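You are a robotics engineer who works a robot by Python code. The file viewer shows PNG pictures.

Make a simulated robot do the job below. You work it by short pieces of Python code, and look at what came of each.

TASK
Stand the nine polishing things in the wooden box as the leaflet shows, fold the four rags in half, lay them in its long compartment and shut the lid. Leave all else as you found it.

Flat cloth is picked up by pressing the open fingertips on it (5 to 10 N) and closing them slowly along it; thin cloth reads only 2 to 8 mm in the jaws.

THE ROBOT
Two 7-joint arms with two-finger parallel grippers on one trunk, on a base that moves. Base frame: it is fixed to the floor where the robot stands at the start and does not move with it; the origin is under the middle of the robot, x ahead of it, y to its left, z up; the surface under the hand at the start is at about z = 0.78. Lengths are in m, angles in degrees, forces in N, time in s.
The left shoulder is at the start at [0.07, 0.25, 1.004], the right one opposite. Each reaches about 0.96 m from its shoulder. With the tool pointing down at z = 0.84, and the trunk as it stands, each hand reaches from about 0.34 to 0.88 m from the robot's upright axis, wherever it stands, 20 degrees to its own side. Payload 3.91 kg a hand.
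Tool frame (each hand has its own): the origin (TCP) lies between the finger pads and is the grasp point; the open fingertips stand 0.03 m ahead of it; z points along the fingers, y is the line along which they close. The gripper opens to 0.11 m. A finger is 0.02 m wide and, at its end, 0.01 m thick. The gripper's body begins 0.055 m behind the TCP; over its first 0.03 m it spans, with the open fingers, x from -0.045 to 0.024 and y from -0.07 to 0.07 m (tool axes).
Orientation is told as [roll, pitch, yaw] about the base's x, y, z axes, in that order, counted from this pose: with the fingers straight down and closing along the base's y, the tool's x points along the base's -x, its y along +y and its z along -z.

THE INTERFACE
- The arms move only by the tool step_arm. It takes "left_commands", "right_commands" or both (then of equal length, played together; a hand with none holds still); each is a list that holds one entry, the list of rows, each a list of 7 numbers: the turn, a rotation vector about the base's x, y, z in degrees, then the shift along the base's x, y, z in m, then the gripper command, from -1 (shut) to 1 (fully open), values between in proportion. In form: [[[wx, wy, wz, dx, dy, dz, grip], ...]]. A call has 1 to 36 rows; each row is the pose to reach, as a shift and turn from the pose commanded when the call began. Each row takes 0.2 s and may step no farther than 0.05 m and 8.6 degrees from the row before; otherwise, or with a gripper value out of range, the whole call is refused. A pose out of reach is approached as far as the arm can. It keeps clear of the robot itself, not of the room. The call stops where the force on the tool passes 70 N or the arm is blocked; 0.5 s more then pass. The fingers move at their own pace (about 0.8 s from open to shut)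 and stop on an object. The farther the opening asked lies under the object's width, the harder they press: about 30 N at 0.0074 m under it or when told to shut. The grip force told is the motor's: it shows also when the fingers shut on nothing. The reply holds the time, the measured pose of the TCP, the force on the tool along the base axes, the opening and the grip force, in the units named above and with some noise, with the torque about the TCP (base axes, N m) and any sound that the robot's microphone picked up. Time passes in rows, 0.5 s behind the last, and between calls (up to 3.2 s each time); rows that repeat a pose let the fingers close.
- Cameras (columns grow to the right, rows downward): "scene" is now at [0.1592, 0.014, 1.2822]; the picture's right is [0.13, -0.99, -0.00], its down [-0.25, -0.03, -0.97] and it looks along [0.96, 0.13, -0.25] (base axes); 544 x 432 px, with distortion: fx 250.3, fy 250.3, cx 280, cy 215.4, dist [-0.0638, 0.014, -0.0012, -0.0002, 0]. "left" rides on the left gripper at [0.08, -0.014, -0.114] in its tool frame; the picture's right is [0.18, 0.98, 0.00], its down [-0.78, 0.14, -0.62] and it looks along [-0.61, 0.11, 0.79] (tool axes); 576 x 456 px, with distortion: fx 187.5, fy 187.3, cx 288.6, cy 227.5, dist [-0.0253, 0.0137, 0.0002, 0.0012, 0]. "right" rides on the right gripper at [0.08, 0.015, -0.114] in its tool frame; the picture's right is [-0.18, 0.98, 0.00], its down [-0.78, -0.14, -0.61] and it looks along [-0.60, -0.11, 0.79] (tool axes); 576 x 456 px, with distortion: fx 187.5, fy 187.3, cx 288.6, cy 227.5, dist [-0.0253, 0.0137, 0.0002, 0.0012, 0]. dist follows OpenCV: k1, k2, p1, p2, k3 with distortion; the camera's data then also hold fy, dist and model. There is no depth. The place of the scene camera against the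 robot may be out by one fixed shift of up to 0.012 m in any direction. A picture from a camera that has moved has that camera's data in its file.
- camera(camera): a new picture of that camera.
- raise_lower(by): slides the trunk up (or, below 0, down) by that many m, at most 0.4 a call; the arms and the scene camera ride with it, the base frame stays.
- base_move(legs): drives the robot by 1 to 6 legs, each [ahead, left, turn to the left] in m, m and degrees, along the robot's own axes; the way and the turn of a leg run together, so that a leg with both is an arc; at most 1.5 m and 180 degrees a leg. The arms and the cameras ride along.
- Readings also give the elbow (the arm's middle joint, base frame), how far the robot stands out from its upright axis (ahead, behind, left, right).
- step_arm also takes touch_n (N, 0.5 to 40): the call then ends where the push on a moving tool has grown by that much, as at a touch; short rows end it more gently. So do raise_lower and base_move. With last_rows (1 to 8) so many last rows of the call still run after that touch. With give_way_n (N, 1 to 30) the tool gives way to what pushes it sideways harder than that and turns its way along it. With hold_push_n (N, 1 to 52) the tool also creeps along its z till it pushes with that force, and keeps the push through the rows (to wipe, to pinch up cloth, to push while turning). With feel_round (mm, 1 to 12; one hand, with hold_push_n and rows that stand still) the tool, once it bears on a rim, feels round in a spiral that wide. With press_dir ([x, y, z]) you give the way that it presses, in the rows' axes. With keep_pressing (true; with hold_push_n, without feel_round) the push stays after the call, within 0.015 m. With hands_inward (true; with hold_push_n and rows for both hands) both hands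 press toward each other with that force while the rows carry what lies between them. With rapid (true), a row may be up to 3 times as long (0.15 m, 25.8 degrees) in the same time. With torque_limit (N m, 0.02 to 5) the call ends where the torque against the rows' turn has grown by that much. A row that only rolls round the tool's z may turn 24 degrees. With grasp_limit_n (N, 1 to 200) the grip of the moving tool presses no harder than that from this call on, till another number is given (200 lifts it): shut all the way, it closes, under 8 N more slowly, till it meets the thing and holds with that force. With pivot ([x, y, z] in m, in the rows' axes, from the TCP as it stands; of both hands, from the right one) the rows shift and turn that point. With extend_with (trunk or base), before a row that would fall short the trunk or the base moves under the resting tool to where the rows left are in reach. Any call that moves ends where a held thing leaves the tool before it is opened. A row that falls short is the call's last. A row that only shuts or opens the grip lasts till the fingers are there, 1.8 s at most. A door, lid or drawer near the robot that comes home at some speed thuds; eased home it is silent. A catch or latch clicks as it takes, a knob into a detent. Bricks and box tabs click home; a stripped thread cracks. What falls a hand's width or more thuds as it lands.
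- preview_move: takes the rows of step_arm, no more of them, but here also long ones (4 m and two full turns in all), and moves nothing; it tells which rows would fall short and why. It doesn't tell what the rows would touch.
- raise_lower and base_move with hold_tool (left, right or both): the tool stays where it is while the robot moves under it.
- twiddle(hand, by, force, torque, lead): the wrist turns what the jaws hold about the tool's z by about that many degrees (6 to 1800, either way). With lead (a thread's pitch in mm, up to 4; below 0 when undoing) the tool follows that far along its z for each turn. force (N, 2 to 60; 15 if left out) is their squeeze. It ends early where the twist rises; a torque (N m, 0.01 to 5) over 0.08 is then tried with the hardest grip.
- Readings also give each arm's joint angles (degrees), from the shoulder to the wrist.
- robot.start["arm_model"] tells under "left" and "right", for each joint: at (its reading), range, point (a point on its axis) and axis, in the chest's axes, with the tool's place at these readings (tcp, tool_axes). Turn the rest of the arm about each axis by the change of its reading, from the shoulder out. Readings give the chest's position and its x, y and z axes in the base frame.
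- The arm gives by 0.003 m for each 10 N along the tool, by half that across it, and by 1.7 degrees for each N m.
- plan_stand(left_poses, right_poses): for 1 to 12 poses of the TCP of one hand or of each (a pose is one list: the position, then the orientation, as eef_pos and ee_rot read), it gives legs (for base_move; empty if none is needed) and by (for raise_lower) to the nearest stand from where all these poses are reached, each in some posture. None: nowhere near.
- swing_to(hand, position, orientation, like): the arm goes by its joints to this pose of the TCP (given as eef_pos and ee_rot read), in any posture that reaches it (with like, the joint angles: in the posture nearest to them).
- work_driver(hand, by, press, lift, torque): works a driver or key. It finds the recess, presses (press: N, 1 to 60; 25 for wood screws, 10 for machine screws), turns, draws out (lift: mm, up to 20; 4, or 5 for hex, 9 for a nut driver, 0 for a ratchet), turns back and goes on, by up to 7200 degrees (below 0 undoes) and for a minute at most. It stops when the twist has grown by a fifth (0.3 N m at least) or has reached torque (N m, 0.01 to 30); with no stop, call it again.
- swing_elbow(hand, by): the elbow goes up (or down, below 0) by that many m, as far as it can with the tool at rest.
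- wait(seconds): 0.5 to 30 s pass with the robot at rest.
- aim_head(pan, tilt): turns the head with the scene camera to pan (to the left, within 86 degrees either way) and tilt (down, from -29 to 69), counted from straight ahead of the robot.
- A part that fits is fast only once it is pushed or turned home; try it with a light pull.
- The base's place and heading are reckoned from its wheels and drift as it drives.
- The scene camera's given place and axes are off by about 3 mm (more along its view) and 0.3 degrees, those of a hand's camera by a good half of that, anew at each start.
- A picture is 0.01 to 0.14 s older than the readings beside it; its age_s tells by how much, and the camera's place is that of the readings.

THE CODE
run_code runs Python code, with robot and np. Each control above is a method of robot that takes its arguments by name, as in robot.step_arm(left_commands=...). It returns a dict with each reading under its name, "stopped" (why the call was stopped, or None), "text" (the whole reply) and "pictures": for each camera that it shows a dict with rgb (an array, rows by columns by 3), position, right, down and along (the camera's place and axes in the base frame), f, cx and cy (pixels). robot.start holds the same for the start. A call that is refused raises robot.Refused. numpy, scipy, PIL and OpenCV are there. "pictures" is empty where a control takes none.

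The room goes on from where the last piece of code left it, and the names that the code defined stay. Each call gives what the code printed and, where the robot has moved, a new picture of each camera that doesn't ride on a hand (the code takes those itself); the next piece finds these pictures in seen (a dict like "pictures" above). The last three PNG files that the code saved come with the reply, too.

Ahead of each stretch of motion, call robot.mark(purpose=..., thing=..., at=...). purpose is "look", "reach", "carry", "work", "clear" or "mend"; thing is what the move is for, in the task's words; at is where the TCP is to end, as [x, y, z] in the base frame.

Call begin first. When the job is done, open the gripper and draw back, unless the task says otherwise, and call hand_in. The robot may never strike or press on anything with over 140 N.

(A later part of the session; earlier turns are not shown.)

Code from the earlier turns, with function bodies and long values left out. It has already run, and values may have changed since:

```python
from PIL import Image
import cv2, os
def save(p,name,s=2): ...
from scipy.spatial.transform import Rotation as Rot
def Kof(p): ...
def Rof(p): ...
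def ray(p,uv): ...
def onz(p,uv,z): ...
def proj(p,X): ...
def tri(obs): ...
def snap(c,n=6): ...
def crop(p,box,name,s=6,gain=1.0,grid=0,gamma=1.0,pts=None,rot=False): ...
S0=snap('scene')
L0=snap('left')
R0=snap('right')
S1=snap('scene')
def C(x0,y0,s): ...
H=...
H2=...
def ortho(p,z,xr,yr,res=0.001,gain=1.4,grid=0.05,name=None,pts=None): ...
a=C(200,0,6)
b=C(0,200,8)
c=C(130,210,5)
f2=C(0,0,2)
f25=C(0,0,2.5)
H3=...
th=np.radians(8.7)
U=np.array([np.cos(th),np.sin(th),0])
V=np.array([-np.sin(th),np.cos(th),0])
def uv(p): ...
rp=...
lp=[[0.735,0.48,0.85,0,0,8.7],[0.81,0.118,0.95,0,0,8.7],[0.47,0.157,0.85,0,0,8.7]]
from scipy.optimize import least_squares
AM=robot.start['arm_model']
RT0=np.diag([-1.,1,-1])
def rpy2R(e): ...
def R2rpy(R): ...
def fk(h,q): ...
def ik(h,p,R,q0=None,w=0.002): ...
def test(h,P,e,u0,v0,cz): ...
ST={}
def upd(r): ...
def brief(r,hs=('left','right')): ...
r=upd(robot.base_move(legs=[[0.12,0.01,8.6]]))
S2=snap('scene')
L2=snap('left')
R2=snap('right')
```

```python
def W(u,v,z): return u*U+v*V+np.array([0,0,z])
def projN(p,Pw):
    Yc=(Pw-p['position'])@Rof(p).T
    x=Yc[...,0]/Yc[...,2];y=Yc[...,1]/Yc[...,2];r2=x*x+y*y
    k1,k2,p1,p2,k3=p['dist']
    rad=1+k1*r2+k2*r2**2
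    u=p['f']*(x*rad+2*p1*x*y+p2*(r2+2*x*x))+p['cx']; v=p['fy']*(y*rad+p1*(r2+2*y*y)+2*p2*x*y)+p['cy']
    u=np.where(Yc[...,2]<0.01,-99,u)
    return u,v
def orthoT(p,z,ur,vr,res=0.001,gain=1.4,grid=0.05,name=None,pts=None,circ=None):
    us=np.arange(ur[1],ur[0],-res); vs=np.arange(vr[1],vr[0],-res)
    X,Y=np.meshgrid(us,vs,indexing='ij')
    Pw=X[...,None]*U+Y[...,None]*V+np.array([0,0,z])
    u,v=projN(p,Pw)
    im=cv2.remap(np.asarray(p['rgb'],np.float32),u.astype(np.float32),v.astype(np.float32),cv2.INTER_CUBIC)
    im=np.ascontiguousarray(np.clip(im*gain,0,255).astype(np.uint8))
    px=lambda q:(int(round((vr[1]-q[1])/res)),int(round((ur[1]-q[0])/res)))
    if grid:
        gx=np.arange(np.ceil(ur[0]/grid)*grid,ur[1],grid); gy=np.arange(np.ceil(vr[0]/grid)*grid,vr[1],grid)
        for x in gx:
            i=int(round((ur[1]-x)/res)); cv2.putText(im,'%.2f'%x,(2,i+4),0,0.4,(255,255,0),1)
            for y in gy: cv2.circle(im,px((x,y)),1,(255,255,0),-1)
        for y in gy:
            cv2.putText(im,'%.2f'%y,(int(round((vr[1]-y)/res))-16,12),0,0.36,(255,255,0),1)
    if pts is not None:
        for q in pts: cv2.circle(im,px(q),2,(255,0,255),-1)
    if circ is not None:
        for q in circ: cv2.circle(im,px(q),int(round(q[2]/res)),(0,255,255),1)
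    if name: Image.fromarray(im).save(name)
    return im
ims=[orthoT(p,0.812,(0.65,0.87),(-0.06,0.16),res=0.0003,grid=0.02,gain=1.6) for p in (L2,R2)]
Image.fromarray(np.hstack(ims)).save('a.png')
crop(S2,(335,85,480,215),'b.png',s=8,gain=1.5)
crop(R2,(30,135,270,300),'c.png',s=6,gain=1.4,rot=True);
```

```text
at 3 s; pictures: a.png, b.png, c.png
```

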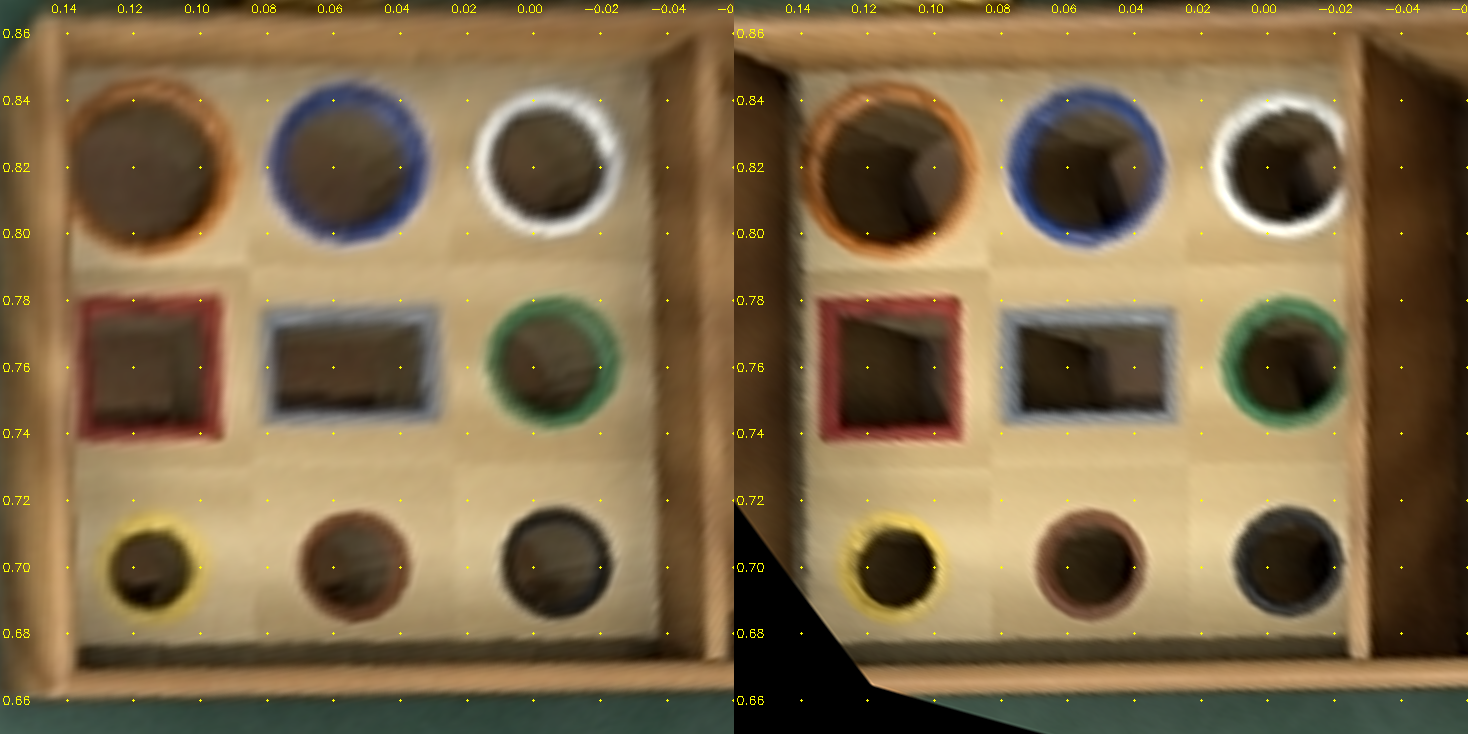

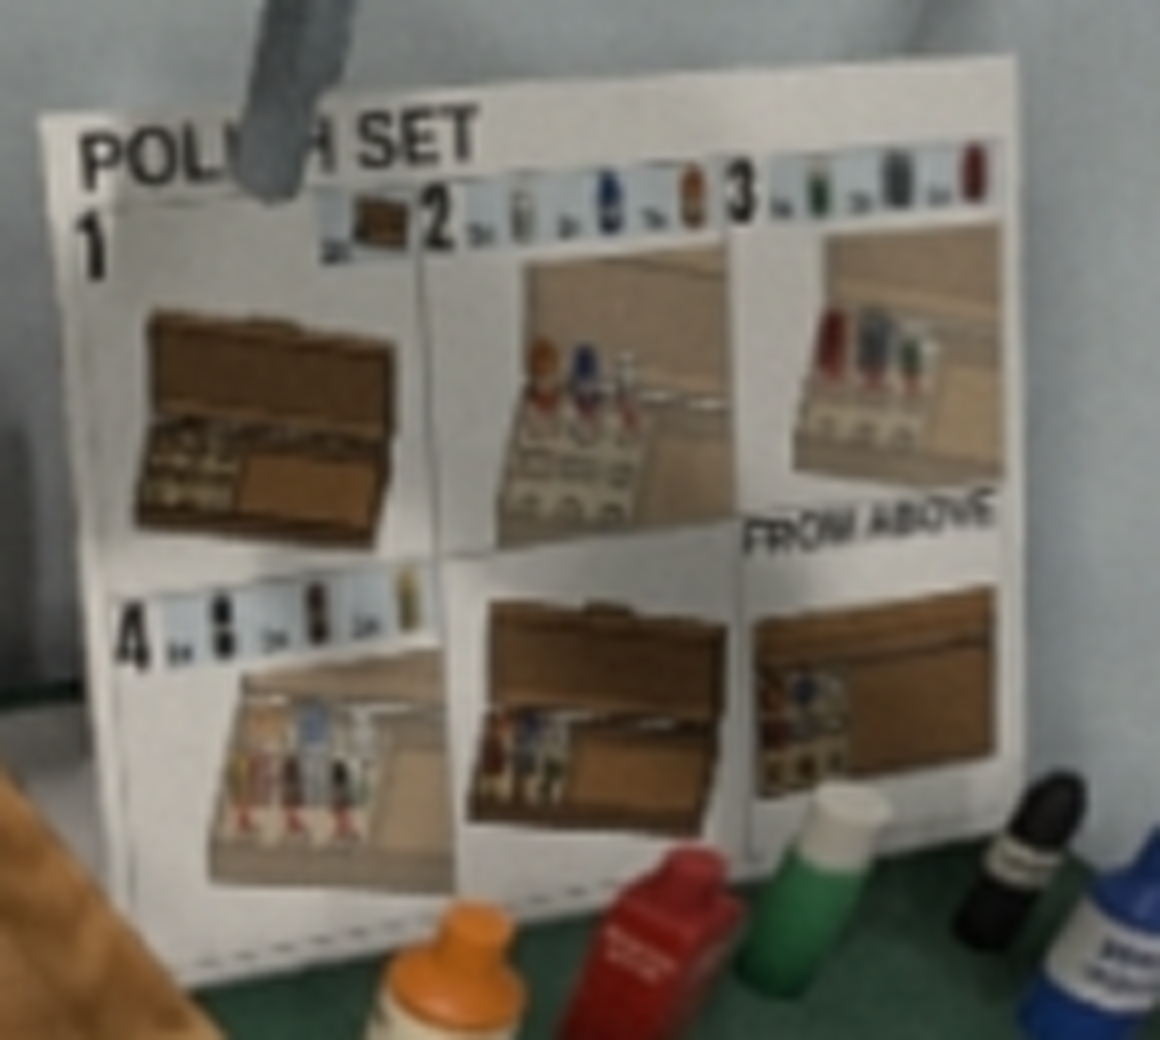

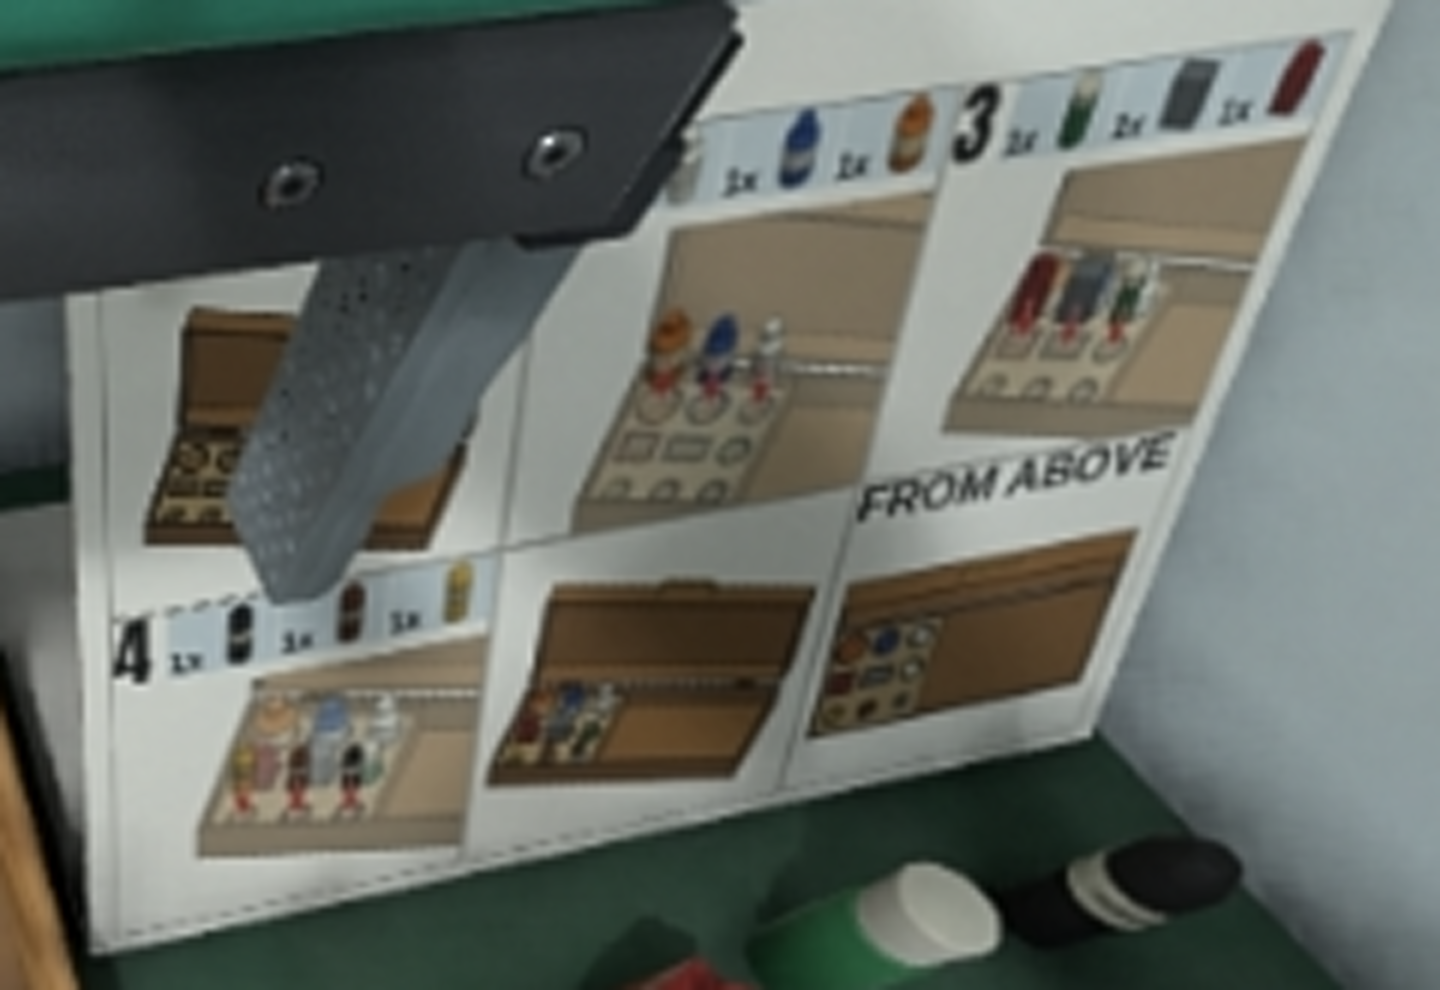

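```python
from scipy.spatial.transform import Slerp
TH=8.7
def RT(yaw=0,pitch=0,roll=0): return rpy2R([roll,pitch,yaw+TH])
def pose(h): return np.array(ST[h+'_eef_pos'],float),rpy2R(ST[h+'_ee_rot'])
GR={'left':0.11,'right':0.11}
def g2c(w): return float(np.clip(w/0.055-1,-1,1))
def dense(h,wps,blend=0.04,start=None):
    # wps: list of (pos,R or None,width or None)
    p0,R0_=pose(h) if start is None else start[:2]
    Ps=[p0];Rs=[R0_];Gs=[GR[h] if start is None else start[2]]
    for w in wps:
        Ps.append(np.array(w[0],float)); Rs.append(w[1] if len(w)>1 and w[1] is not None else Rs[-1]); Gs.append(w[2] if len(w)>2 and w[2] is not None else Gs[-1])
    n=len(Ps); Ps=np.array(Ps)
    L=np.linalg.norm(np.diff(Ps,axis=0),axis=1)
    T=np.linspace(0,n-1,200*(n-1)+1)
    lin=lambda t:np.array([np.interp(t,np.arange(n),Ps[:,k]) for k in range(3)]).T
    X=lin(T)
    for i in range(1,n-1):
        if L[i-1]<1e-5 or L[i]<1e-5: continue
        bl=blend[i-1] if np.ndim(blend) else blend
        if bl<=0: continue
        a=min(bl/L[i-1],0.5); b=min(bl/L[i],0.5)
        m=(T>i-a)&(T<i+b); s=((T[m]-(i-a))/(a+b))[:,None]
        X[m]=(1-s)**2*lin(i-a)+2*s*(1-s)*Ps[i]+s*s*lin(i+b)
    RR=Slerp(np.arange(n),Rot.from_matrix(Rs))(T); G=np.interp(T,np.arange(n),Gs)
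    return X,RR,G
def cost(X,RR,G,v,w):
    dl=np.linalg.norm(np.diff(X,axis=0),axis=1)/(v*0.2)
    da=np.degrees((RR[1:]*RR[:-1].inv()).magnitude())/(w*0.2)
    dg=np.abs(np.diff(G))/0.03
    return np.r_[0,np.cumsum(np.maximum(np.maximum(dl,da),dg)+1e-9)]
def prof(N,ra=2.5,rb=3.0):
    t=np.linspace(0,N,N*20+1); sp=np.minimum(1,np.minimum((t+0.3)/(ra+0.3),(N-t+0.2)/(rb+0.2)))
    s=np.r_[0,np.cumsum((sp[1:]+sp[:-1])/2)/20]
    return s[20::20]/s[-1],s[-1]
def plan(paths,v=0.22,w=38,blend=0.04,N=None,sync=False):
    D={h:dense(h,wp,blend[h] if isinstance(blend,dict) else blend) for h,wp in paths.items()}
    Cs={h:cost(*D[h],v,w) for h in D}
    if sync:
        cc=np.r_[0,np.cumsum(np.max([np.diff(c) for c in Cs.values()],axis=0))]; Cs={h:cc for h in Cs}
    need=max(c[-1] for c in Cs.values())
    if N is None:
        N=1
        while prof(N)[1]<need: N+=1
    s,_=prof(N); out={}
    for h in D:
        X,RR,G=D[h]; c=Cs[h]; idx=np.interp(s*c[-1],c,np.arange(len(c)))
        ii=np.arange(len(c))
        Xs=np.array([np.interp(idx,ii,X[:,k]) for k in range(3)]).T
        Rs=Slerp(ii,RR)(idx); Gs=np.interp(idx,ii,G)
        out[h]=[(Xs[k],Rs[k].as_matrix(),Gs[k]) for k in range(N)]
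    return out
def torows(h,seq,base=None):
    p0,R0_=pose(h) if base is None else base
    return [[*map(float,Rot.from_matrix(R@R0_.T).as_rotvec(degrees=True)),*map(float,p-p0),g2c(g)] for p,R,g in seq]
def play(pl,show=True,**kw):
    N=len(next(iter(pl.values()))); base={h:pose(h) for h in pl}; k=0
    nch=int(np.ceil(N/36)); step=int(np.ceil(N/nch))
    while k<N:
        args={h+'_commands':[torows(h,pl[h][k:k+step],base[h])] for h in pl}
        r=upd(robot.step_arm(**args,**kw))
        for h in pl:
            e=pl[h][min(k+step,N)-1]; base[h]=e[:2]; GR[h]=e[2]
        k+=step
        if r['stopped']: break
    if show: brief(r,tuple(pl))
    return r
def preview(pl):
    N=len(next(iter(pl.values()))); idx=np.unique(np.linspace(0,N-1,min(N,36)).round().astype(int))
    r=robot.preview_move(**{h+'_commands':[torows(h,[pl[h][i] for i in idx])] for h in pl}); print(N,'rows:',r['text']); return r
def go(paths,v=0.22,w=38,blend=0.04,N=None,sync=False,**kw):
    return play(plan(paths,v,w,blend,N,sync),**kw)
def tf(h): 
    p,R=pose(h); return uv(p)
crop(R2,(10,70,240,175),'a.png',s=6,gain=1.6,grid=10)
crop(S2,(365,165,505,245),'b.png',s=10,gain=1.7,grid=10)
x=crop(L2,(225,55,330,175),'c.png',s=7,gain=1.4,grid=10)
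```

```text
at 3 s; pictures: a.png, b.png, c.png
```

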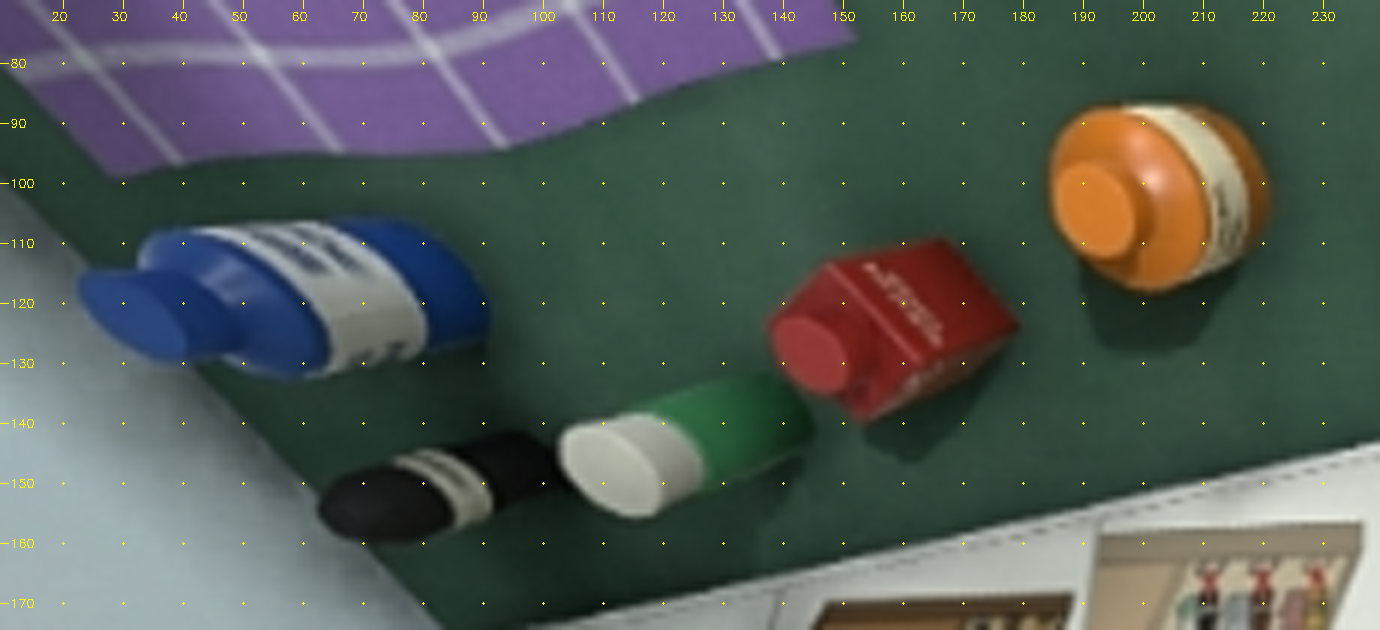

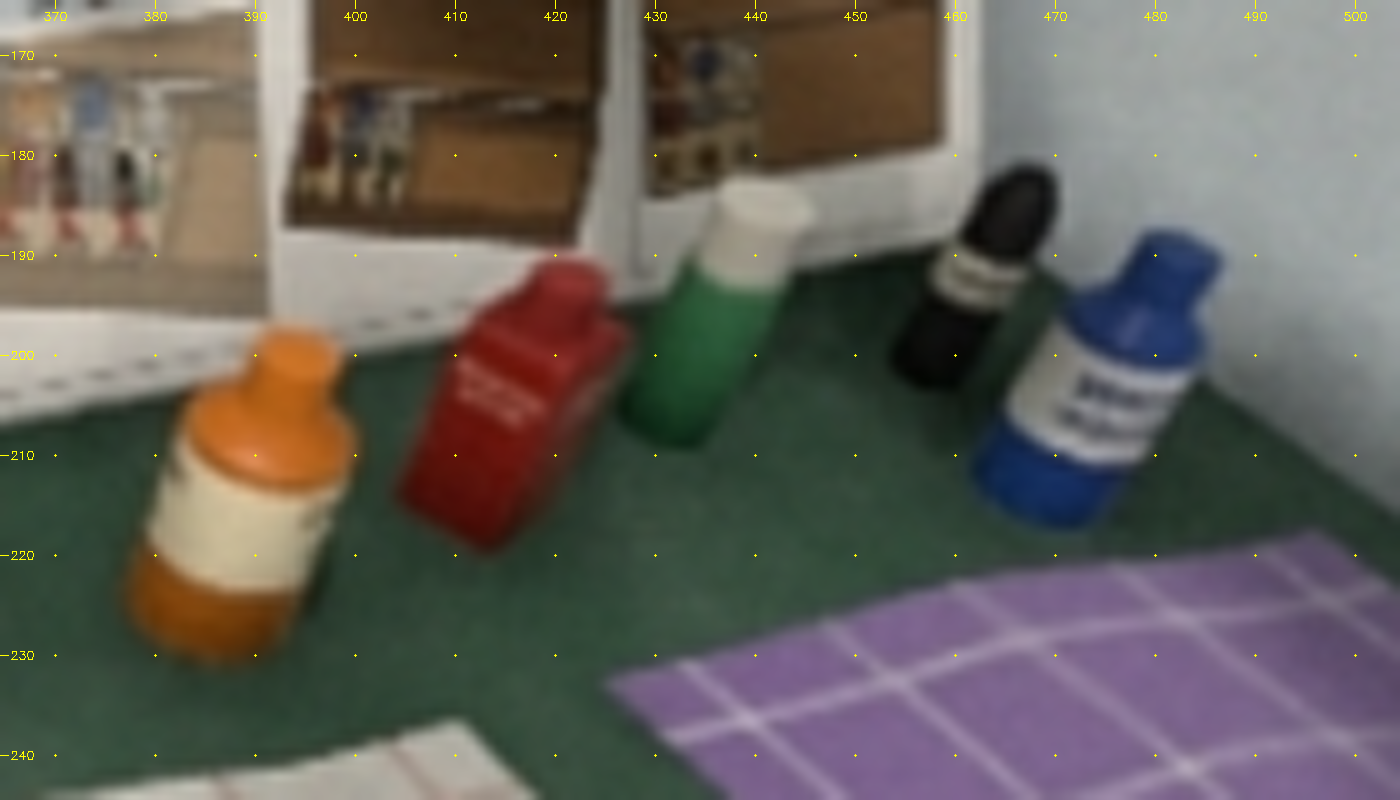

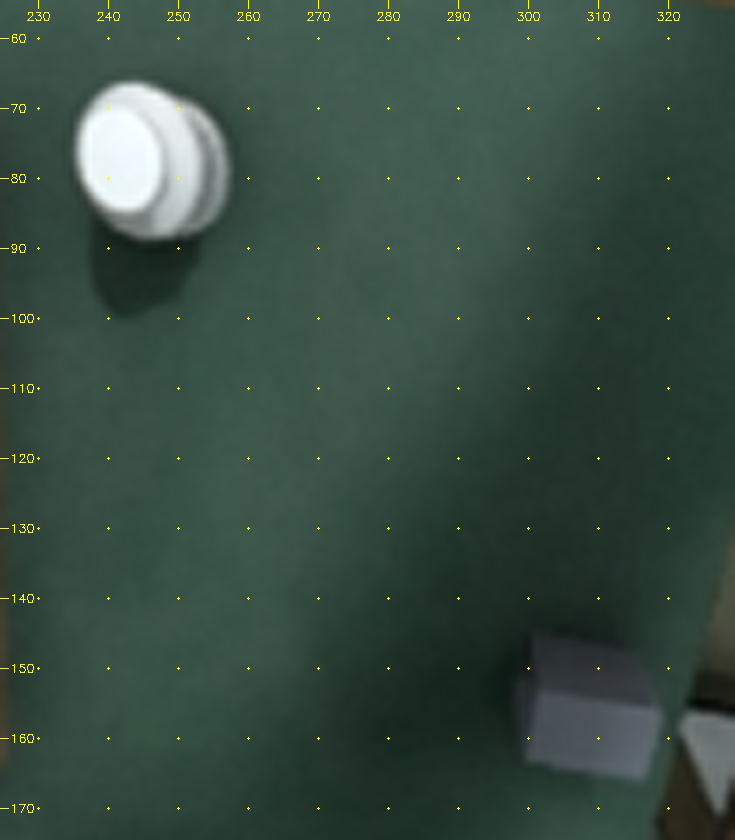

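```python
a=C(10,70,6);b=C(365,165,10);c=C(225,55,7)
ob={'orange':[H2['orange_top'][1],(R2,a(1094,210)),(S2,b(298,351))],
'red':[H2['red_top'][1],(R2,a(809,354)),(S2,b(571,276))],
'blue':[H2['blue_top'][0],(R2,a(132,317)),(S2,b(1180,254))],
'green':[(R2,a(612,471)),(S2,b(768,201))],
'black':[H2['black_top'][1],(R2,a(348,507)),(S2,b(1033,178))],
'white':[H3['white_top'][0],(L2,c(120,159)),(S2,f25(295,629))],
'yellow':[H3['yellow_top'][0],(R2,f25(961,44)),(S2,f25(720,595))],
'brown':[H3['brown_top'][0],(S2,f25(450,812))]}
for k,v in ob.items():
    X,e=tri(v); print(k,uv(X),e, uv(tri(v[:2])[0]))
for q in [(830,266),(924,361),(865,424),(766,326)]: print('red sh',uv(onz(R2,a(*q),0.846)))
for q in [(942,238),(1022,324)]: print('red bot',uv(onz(R2,a(*q),0.78)))
print('wall',uv(onz(R2,a(440,625),0.78)),uv(onz(R2,a(0,185),0.78)))
pl=plan({'left':[(W(0.667,0.206,0.95),RT(0),0.05)],'right':[(W(0.66,-0.55,1.04),RT(-45),0.07),(W(0.645,-0.688,0.95),RT(-65),0.045)]},blend=0.08)
r=preview(pl)
def chest():
    return np.array(ST['chest position']),np.array(ST['chest axes']).T
def predict(h,seq):
    cp,cR=chest(); q=np.array(ST[h+'_joint angles'])
    for p,R,g in seq:
        q,err,pts=ik(h,cR.T@(p-cp),cR.T@R,q)
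    print(h,'q',np.round(q),'err %.4f'%err,'elbow',uv(cR@pts[3]+cp))
predict('right',pl['right']);predict('left',pl['left'])
```

```text
orange [ 0.6674 -0.4228  0.8707] [array([-0.9,  0.1]), array([-2.3, -1.5]), array([-2.1, -0.1])] [ 0.6697 -0.422   0.8666]
red [ 0.6844 -0.5205  0.8647] [array([-1.6, -0.1]), array([-1.8, -1.1]), array([-2.4, -0.1])] [ 0.6863 -0.518   0.8646]
blue [ 0.6475 -0.6937  0.865 ] [array([-2.2,  0.1]), array([-2. , -0.9]), array([-2.7,  0.4])] [ 0.6488 -0.6884  0.8667]
green [ 0.7031 -0.6075  0.8598] [array([-3.4, -0.3]), array([-1.7,  0.6])] [ 0.7031 -0.6075  0.8598]
black [ 0.6987 -0.6975  0.8563] [array([-1.8,  0. ]), array([-3. , -0.6]), array([-3. ,  0.5])] [ 0.7005 -0.6939  0.8556]
white [0.6665 0.2078 0.8626] [array([-0.6,  0. ]), array([-0.2,  0.6]), array([-0.9,  0.5])] [0.6655 0.2091 0.8671]
yellow [ 0.6266 -0.1362  0.8497] [array([-2. ,  0.7]), array([-0.9, -0.1]), array([-1.6,  1.2])] [ 0.626  -0.134   0.8466]
brown [0.4887 0.0848 0.8433] [array([-0.6,  0.7]), array([-0.7,  0.7])] [0.4887 0.0848 0.8433]
red sh [ 0.6683 -0.5118  0.846 ]
red sh [ 0.6952 -0.4996  0.846 ]
red sh [ 0.7077 -0.5277  0.846 ]
red sh [ 0.6785 -0.5399  0.846 ]
red bot [ 0.6673 -0.5144  0.78  ]
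red bot [ 0.6952 -0.5016  0.78  ]
wall [ 0.752  -0.7909  0.78  ] [ 0.6089 -0.7958  0.78  ]
14 rows: every row is in reach
right q [ 141.   72. -138.   72.  -77.   96. -122.] err 0.0000 elbow [ 0.2818 -0.627   1.0993]
left q [ 136.   36. -131.  105.  123.  -74.   51.] err 0.0000 elbow [0.4291 0.4743 1.2336]
at 3 s; pictures: scene
```

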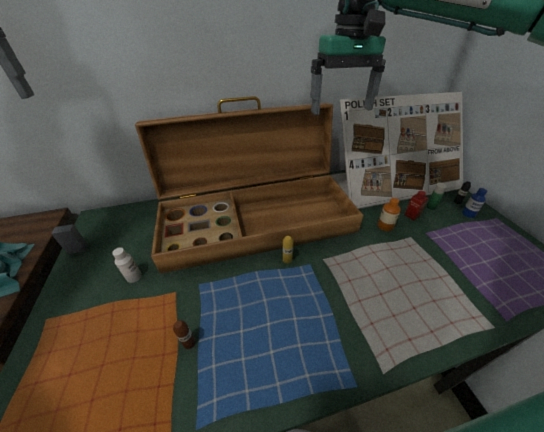

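```python
robot.mark(purpose='reach',thing='white bottle and blue bottle',at=W(0.666,0.208,0.94).tolist())
r=go({'left':[(W(0.666,0.208,0.94),RT(0),0.045)],'right':[(W(0.66,-0.55,1.04),RT(-45),0.07),(W(0.647,-0.686,0.94),RT(-65),0.042)]},blend=0.08)
print(tf('left'),tf('right'))
L3=snap('left');R3=snap('right')
crop(L3,(0,0,576,330),'a.png',s=2.5,gain=1.3,grid=20)
x=crop(R3,(0,0,576,330),'b.png',s=2.5,gain=1.4,grid=20)
```

```text
t=7.0 stopped=None
 left pos [0.6251, 0.306, 0.9409] rot [0.3, 0.0, 9.0] F [0.4, 0.3, 0.1] T [-0.04, 0.06, 0.0] w 0.0459 g 0.0
    q [130.4, 40.3, -123.4, 106.8, 117.4, -78.0, 55.1] elbow [0.3569, 0.5559, 1.201]
 right pos [0.7414, -0.5808, 0.9413] rot [0.2, 0.1, -56.3] F [0.0, -0.1, 0.2] T [0.01, -0.01, 0.0] w 0.043 g 0.0
    q [132.9, 75.2, -126.0, 73.0, -81.9, 98.3, -120.1] elbow [0.371, -0.583, 1.076] 
 chest [0.1191, 0.0176, 1.0042] left joints allow a turn about the tool's z of: [230.0, -130.0] right joints allow a turn about the tool's z of: [290.0, -50.0]
[0.6642 0.2079 0.9409] [ 0.645  -0.6863  0.9413]
at 7 s; pictures: scene, a.png, b.png
```

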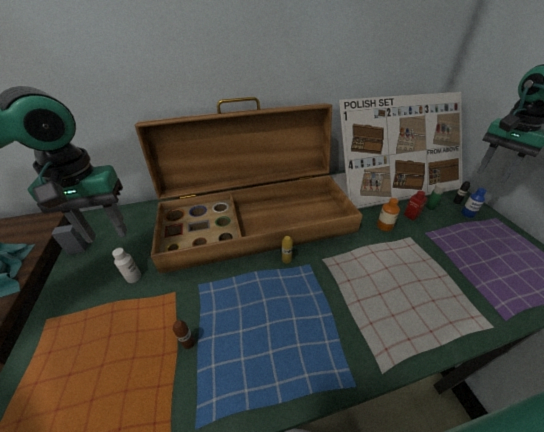

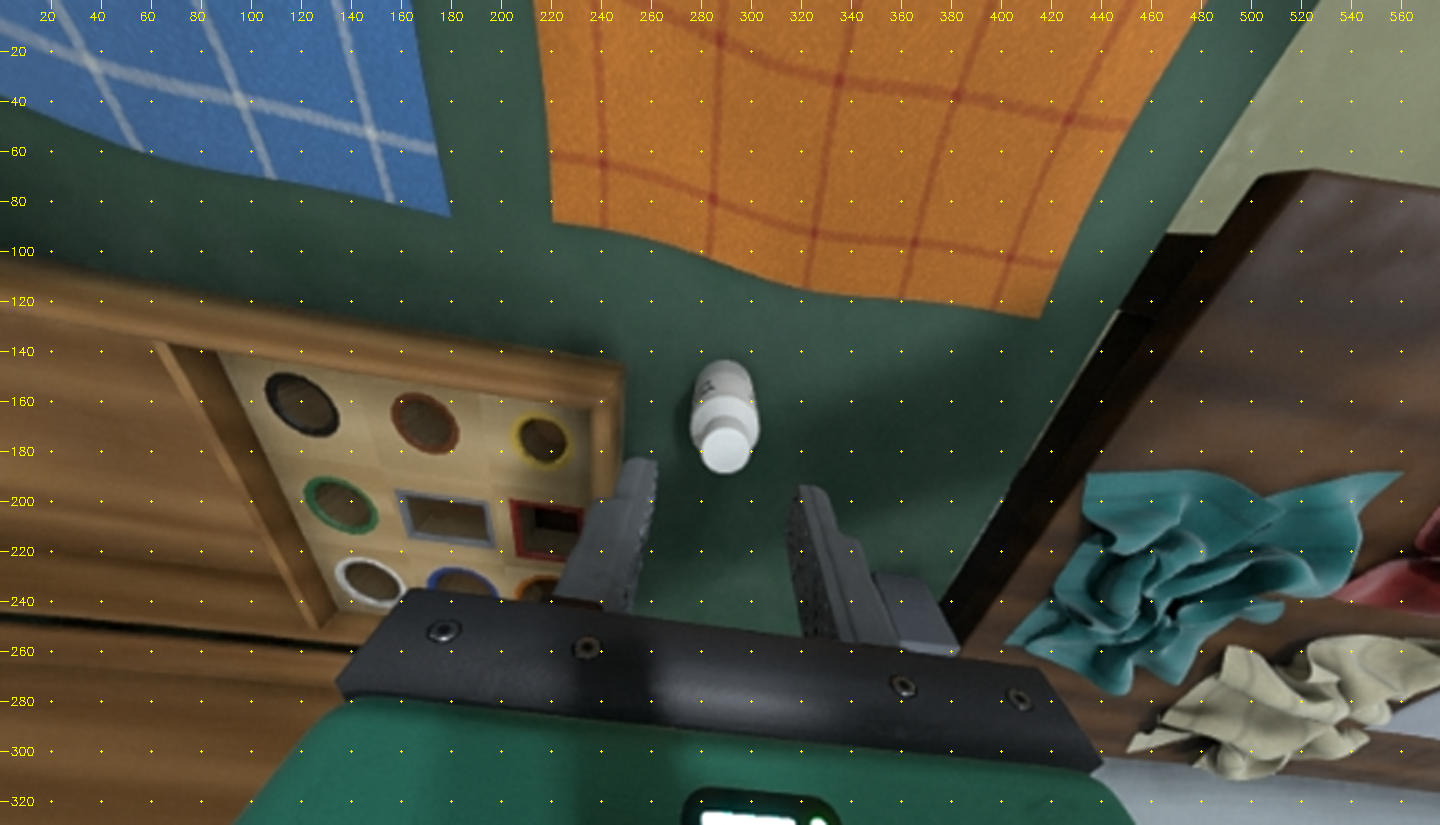

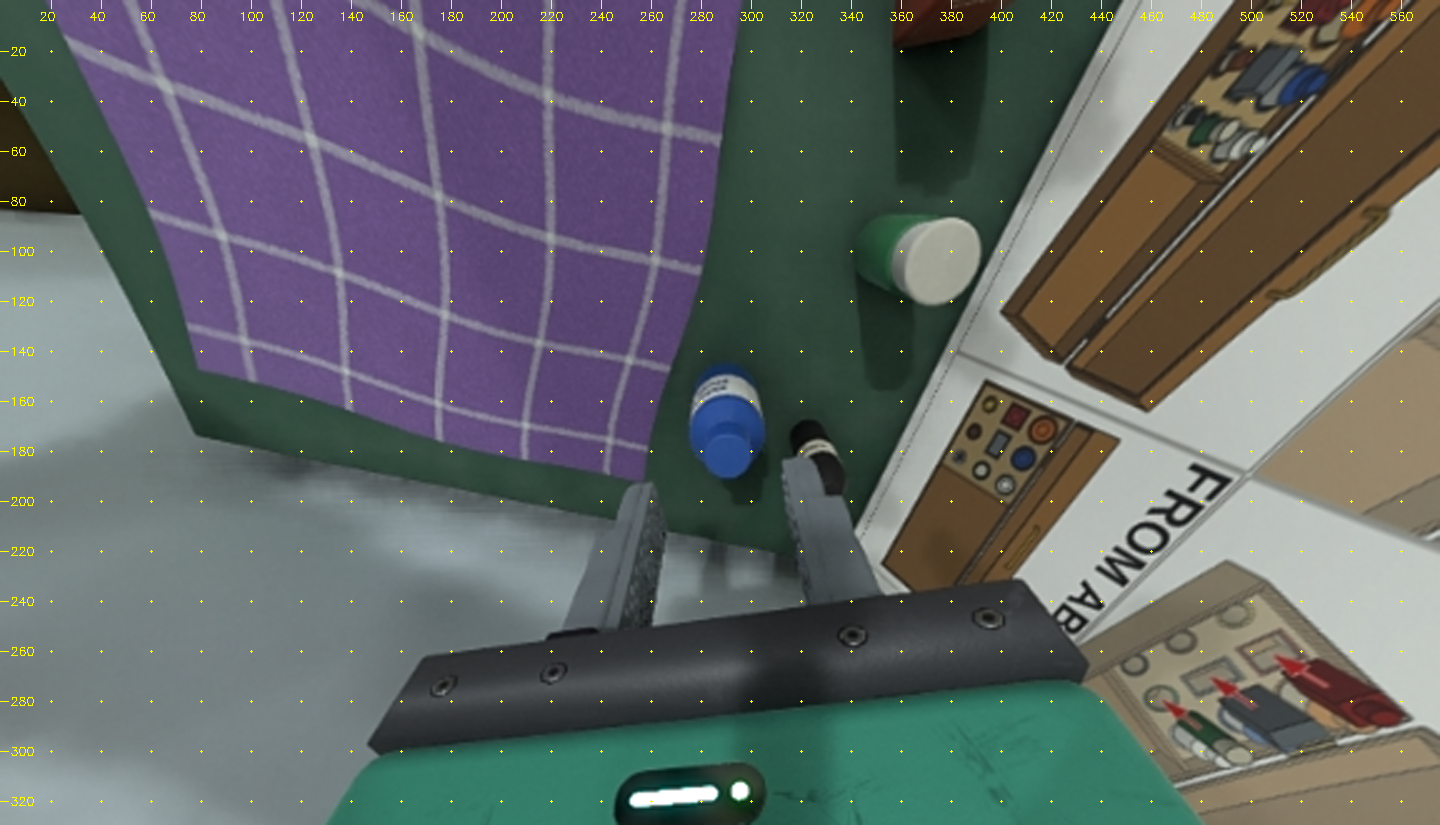

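```python
def toolpts(h,pts):
    p,R=pose(h); return p+np.array(pts)@R.T
def tipspx(h,p):
    w=ST[h+'_width']/2
    return proj(p,toolpts(h,[[x,s*(w+d),z] for s in(-1,1) for x in(-.01,.01) for d in(0,.01) for z in(0.03,)]+[[0.01,s*w,0] for s in(-1,1)]))
crop(L3,(230,135,350,255),'a.png',s=9,gain=1.3,grid=10,pts=tipspx('left',L3))
x=crop(R3,(230,135,350,255),'b.png',s=9,gain=1.6,grid=10,pts=tipspx('right',R3))
```

```text
at 7 s; pictures: a.png, b.png
```

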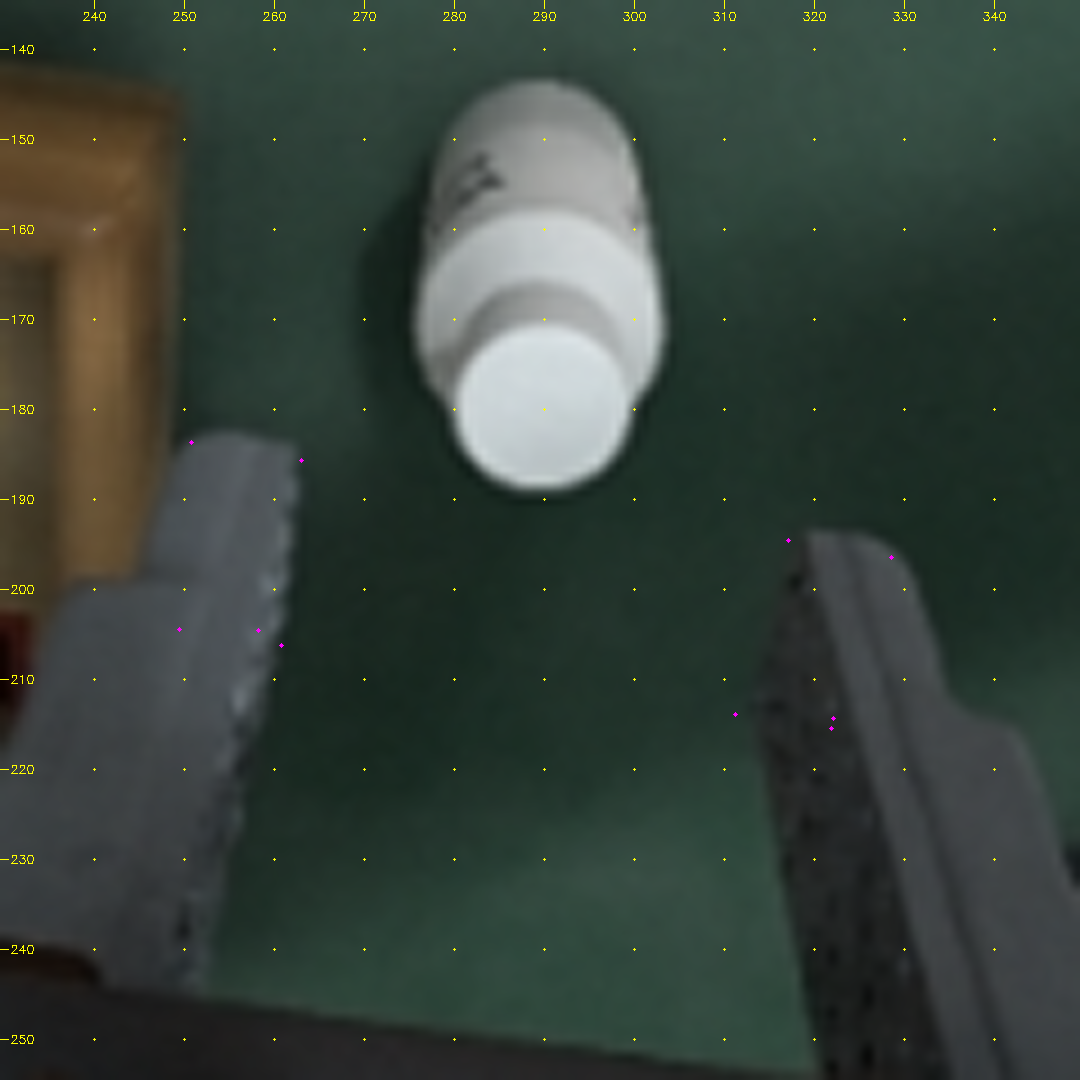

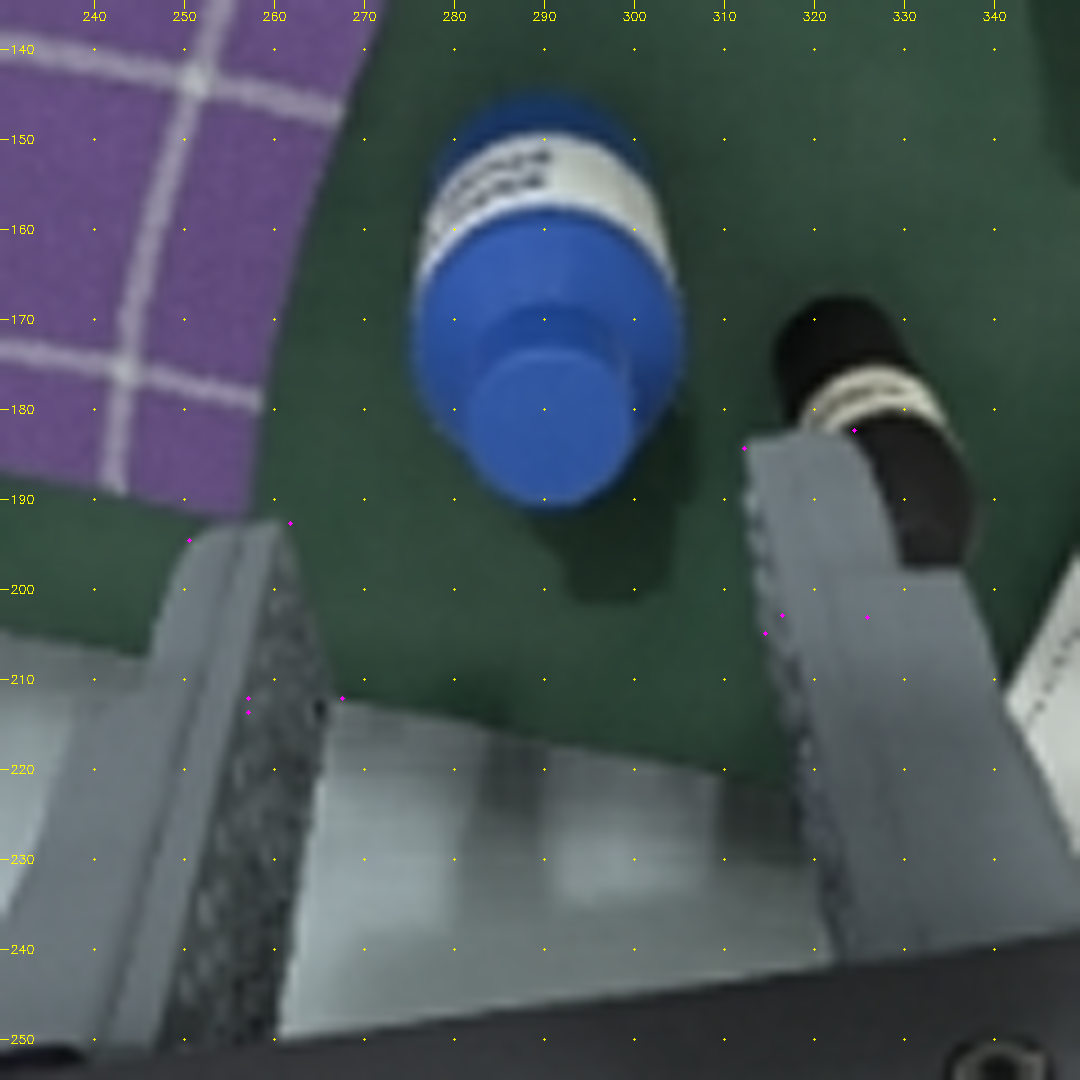

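```python
a=C(230,135,9)
def fitrev(p,circs,x0,z0=0.78,extra=()):
    # circs: list of (key z, key r, pixel list); params dict x0
    keys=list(x0)
    def f(x):
        d=dict(zip(keys,x)); d['0']=0; c=W(d['u'],d['v'],0); res=[]
        for kz,kr,px in circs:
            X=onz(p,np.array(px),z0+d[kz]); res+=list((np.linalg.norm(X[:,:2]-c[:2],axis=1)-d[kr])*1000)
        return res
    s=least_squares(f,[x0[k] for k in keys],x_scale=0.001)
    print({k:round(v,4) for k,v in zip(keys,s.x)},'rms %.2f'%np.sqrt(np.mean(s.fun**2))); return dict(zip(keys,s.x))
A=lambda l:[a(*q) for q in l]
x0=dict(u=.666,v=.208,zt=.085,zc=.068,zs=.06,r=.016,rc=.011)
fw=fitrev(L3,[('zt','rc',A([(542,325),(455,405),(630,408),(540,490),(480,346),(605,348),(480,468),(605,466)])),('zc','rc',A([(542,281),(485,301),(598,303)])),('zs','r',A([(542,209),(414,315),(665,320),(460,236),(625,240)])),('0','r',A([(540,79),(480,99),(600,101)]))],x0)
x0.update(u=.647,v=-.688)
fb=fitrev(R3,[('zt','rc',A([(550,346),(466,425),(635,427),(550,507),(490,369),(610,370),(490,483),(610,484)])),('zc','rc',A([(550,306),(497,323),(602,325)])),('zs','r',A([(550,207),(413,335),(685,335),(455,241),(645,245)])),('0','r',A([(548,88),(480,110),(612,110)]))],x0)
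print(*tri([(L3,a(542,407))]+ob['white'][:2]), uv(tri([(L3,a(542,407))]+ob['white'][:2])[0]))
X,e=tri([(R3,a(550,426))]+ob['blue'][:2]);print(uv(X),e)
X,e=tri([(R3,f25(941,261))]+ob['green'][:1]);print('green',uv(X),e)
for nm,o in {'orR':[(L3,f25(553,222)),(L2,f25(503,63)),(L0,C(200,0,6)(284,581))],'orL':[(L3,f25(1040,318)),(L2,f25(828,138)),(L0,C(200,0,6)(959,596))],'pu':[(R3,a(243,519)),(R2,C(10,70,6)(115,180)),(R0,C(140,150,7)(90,320))]}.items():
    X,e=tri(o);print(nm,uv(X),e)
```

```text
{'u': np.float64(0.6653), 'v': np.float64(0.2098), 'zt': np.float64(0.0849), 'zc': np.float64(0.0709), 'zs': np.float64(0.0618), 'r': np.float64(0.0163), 'rc': np.float64(0.0105)} rms 0.10
{'u': np.float64(0.6485), 'v': np.float64(-0.691), 'zt': np.float64(0.0846), 'zc': np.float64(0.0714), 'zs': np.float64(0.0577), 'r': np.float64(0.0181), 'rc': np.float64(0.0103)} rms 0.09
[0.6261 0.3075 0.8653] [array([-0.6,  0.5]), array([ 0.1, -0.2]), array([ 0.3, -0. ])] [0.6654 0.2092 0.8653]
[ 0.6488 -0.6899  0.8654] [array([ 0.5, -0.2]), array([-0.6,  0.2]), array([ 0.7, -0.3])]
green [ 0.704  -0.603   0.8579] [array([0.7, 0.6]), array([-0.1, -0.5])]
orR [0.6036 0.1156 0.7818] [array([-1.,  0.]), array([0.5, 0. ]), array([ 0.1, -0.1])]
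orL [0.5993 0.3647 0.7819] [array([-0.4,  0.7]), array([-0.,  0.]), array([ 0.1, -0.5])]
pu [ 0.6113 -0.7566  0.7838] [array([0.6, 0.3]), array([-0.6, -0.8]), array([0.1, 0. ])]
at 7 s; pictures: none, as the robot has not moved
```

```python
def close(hs,w=0.0,lim=20,n=2,**kw):
    args={h+'_commands':[[[0,0,0,0,0,0,g2c(w)]]*n] for h in hs}
    r=upd(robot.step_arm(**args,grasp_limit_n=lim,**kw))
    for h in hs: GR[h]=w
    brief(r,hs); return r
def addgrip(pl,hs,w=0.0,n=2):
    for h in pl:
        p,R,g=pl[h][-1]
        pl[h]+= [(p,R,w if h in hs else g)]*n
    return pl
robot.mark(purpose='reach',thing='white bottle and blue bottle',at=W(0.6653,0.2095,0.882).tolist())
pl=plan({'left':[(W(0.6653,0.2095,0.882),RT(0),0.036)],'right':[(W(0.6485,-0.6905,0.882),RT(-65),0.034)]},v=0.1)
pl=addgrip(addgrip(pl,[],n=1),['left','right'])
r=play(pl,grasp_limit_n=20)
print(tf('left'),tf('right'))
L4=snap('left',3);R4=snap('right',3)
crop(L4,(220,130,360,270),'a.png',s=6,gain=1.3,grid=10)
x=crop(R4,(220,130,360,270),'b.png',s=6,gain=1.6,grid=10)
```

```text
t=10.5 stopped=None
 left pos [0.6256, 0.3074, 0.8821] rot [-0.2, 0.0, 8.5] F [0.3, 0.1, 0.1] T [-0.02, 0.04, 0.0] w 0.019 g 17.7
    q [124.9, 41.1, -124.7, 109.0, 111.9, -72.8, 56.7] elbow [0.371, 0.562, 1.174]
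 right pos [0.7459, -0.5842, 0.8823] rot [-0.2, -0.1, -56.3] F [0.2, -0.2, 1.6] T [-0.03, 0.03, 0.0] w 0.0198 g 17.7
    q [126.9, 76.4, -126.6, 74.0, -82.3, 91.7, -120.2] elbow [0.372, -0.586, 1.0612] 
 chest [0.1191, 0.0177, 1.004] left joints allow a turn about the tool's z of: [230.0, -120.0] right joints allow a turn about the tool's z of: [290.0, -50.0]
[0.6649 0.2092 0.8821] [ 0.649  -0.6903  0.8823]
at 10 s; pictures: scene, a.png, b.png
```

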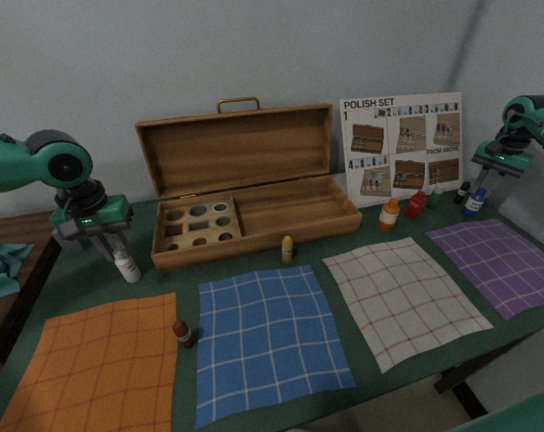

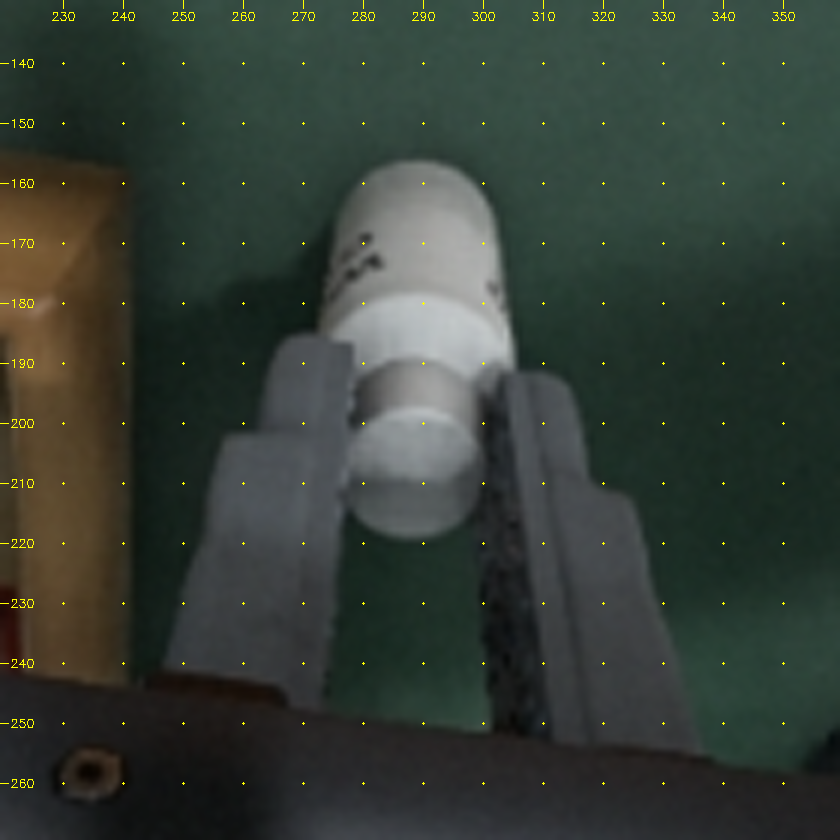

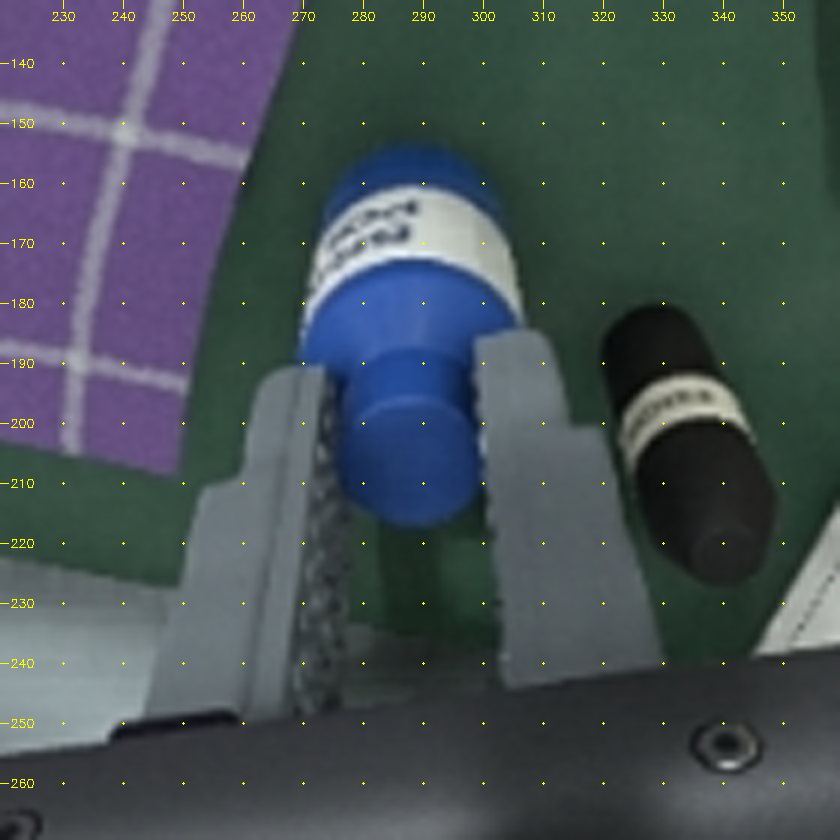

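```python
HOLE={'orange':(0.8195,0.114),'blue':(0.8202,0.054),'white':(0.821,-0.006),'red':(0.7595,0.1133),'grey':(0.7602,0.0533),'green':(0.761,-0.0067),'yellow':(0.6995,0.1126),'brown':(0.7002,0.0526),'black':(0.701,-0.0074)}
robot.mark(purpose='carry',thing='white bottle to its hole',at=W(0.821,-0.006,0.926).tolist())
r=go({'left':[(W(0.665,0.209,0.975),),(W(0.815,0.0,0.975),RT(0)),(W(0.821,-0.006,0.926),)],'right':[(W(0.649,-0.69,1.0),),(W(0.66,-0.36,1.0),RT(-20))]},blend=0.03,v=0.2)
print(tf('left'),tf('right'))
L5=snap('left');R5=snap('right')
crop(L5,(200,60,460,260),'a.png',s=5,gain=1.5,grid=10)
x=orthoT(L5,0.812,(0.65,0.87),(-0.06,0.16),res=0.0002,grid=0.02,gain=1.6,name='b.png',pts=list(HOLE.values()))
```

```text
t=13.7 stopped=None
 left pos [0.8128, 0.1182, 0.9262] rot [-0.2, -0.1, 8.5] F [0.4, 0.1, -0.4] T [-0.02, 0.05, 0.01] w 0.019 g 17.0
    q [113.7, 4.2, -116.3, 59.8, 122.7, -82.3, 48.0] elbow [0.5132, 0.341, 1.1561]
 right pos [0.7063, -0.2562, 1.0001] rot [0.1, 0.0, -11.4] F [0.1, 0.0, -0.4] T [0.0, 0.02, 0.0] w 0.0198 g 16.9
    q [130.2, 58.2, -114.1, 101.8, -68.2, 96.5, -119.6] elbow [0.4459, -0.52, 1.1431] 
 chest [0.1201, 0.017, 1.0027] left joints allow a turn about the tool's z of: [220.0, -130.0] right joints allow a turn about the tool's z of: [300.0, -50.0]
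[ 0.8213 -0.0061  0.9262] [ 0.6594 -0.3601  1.0001]
at 14 s; pictures: scene, a.png, b.png
```

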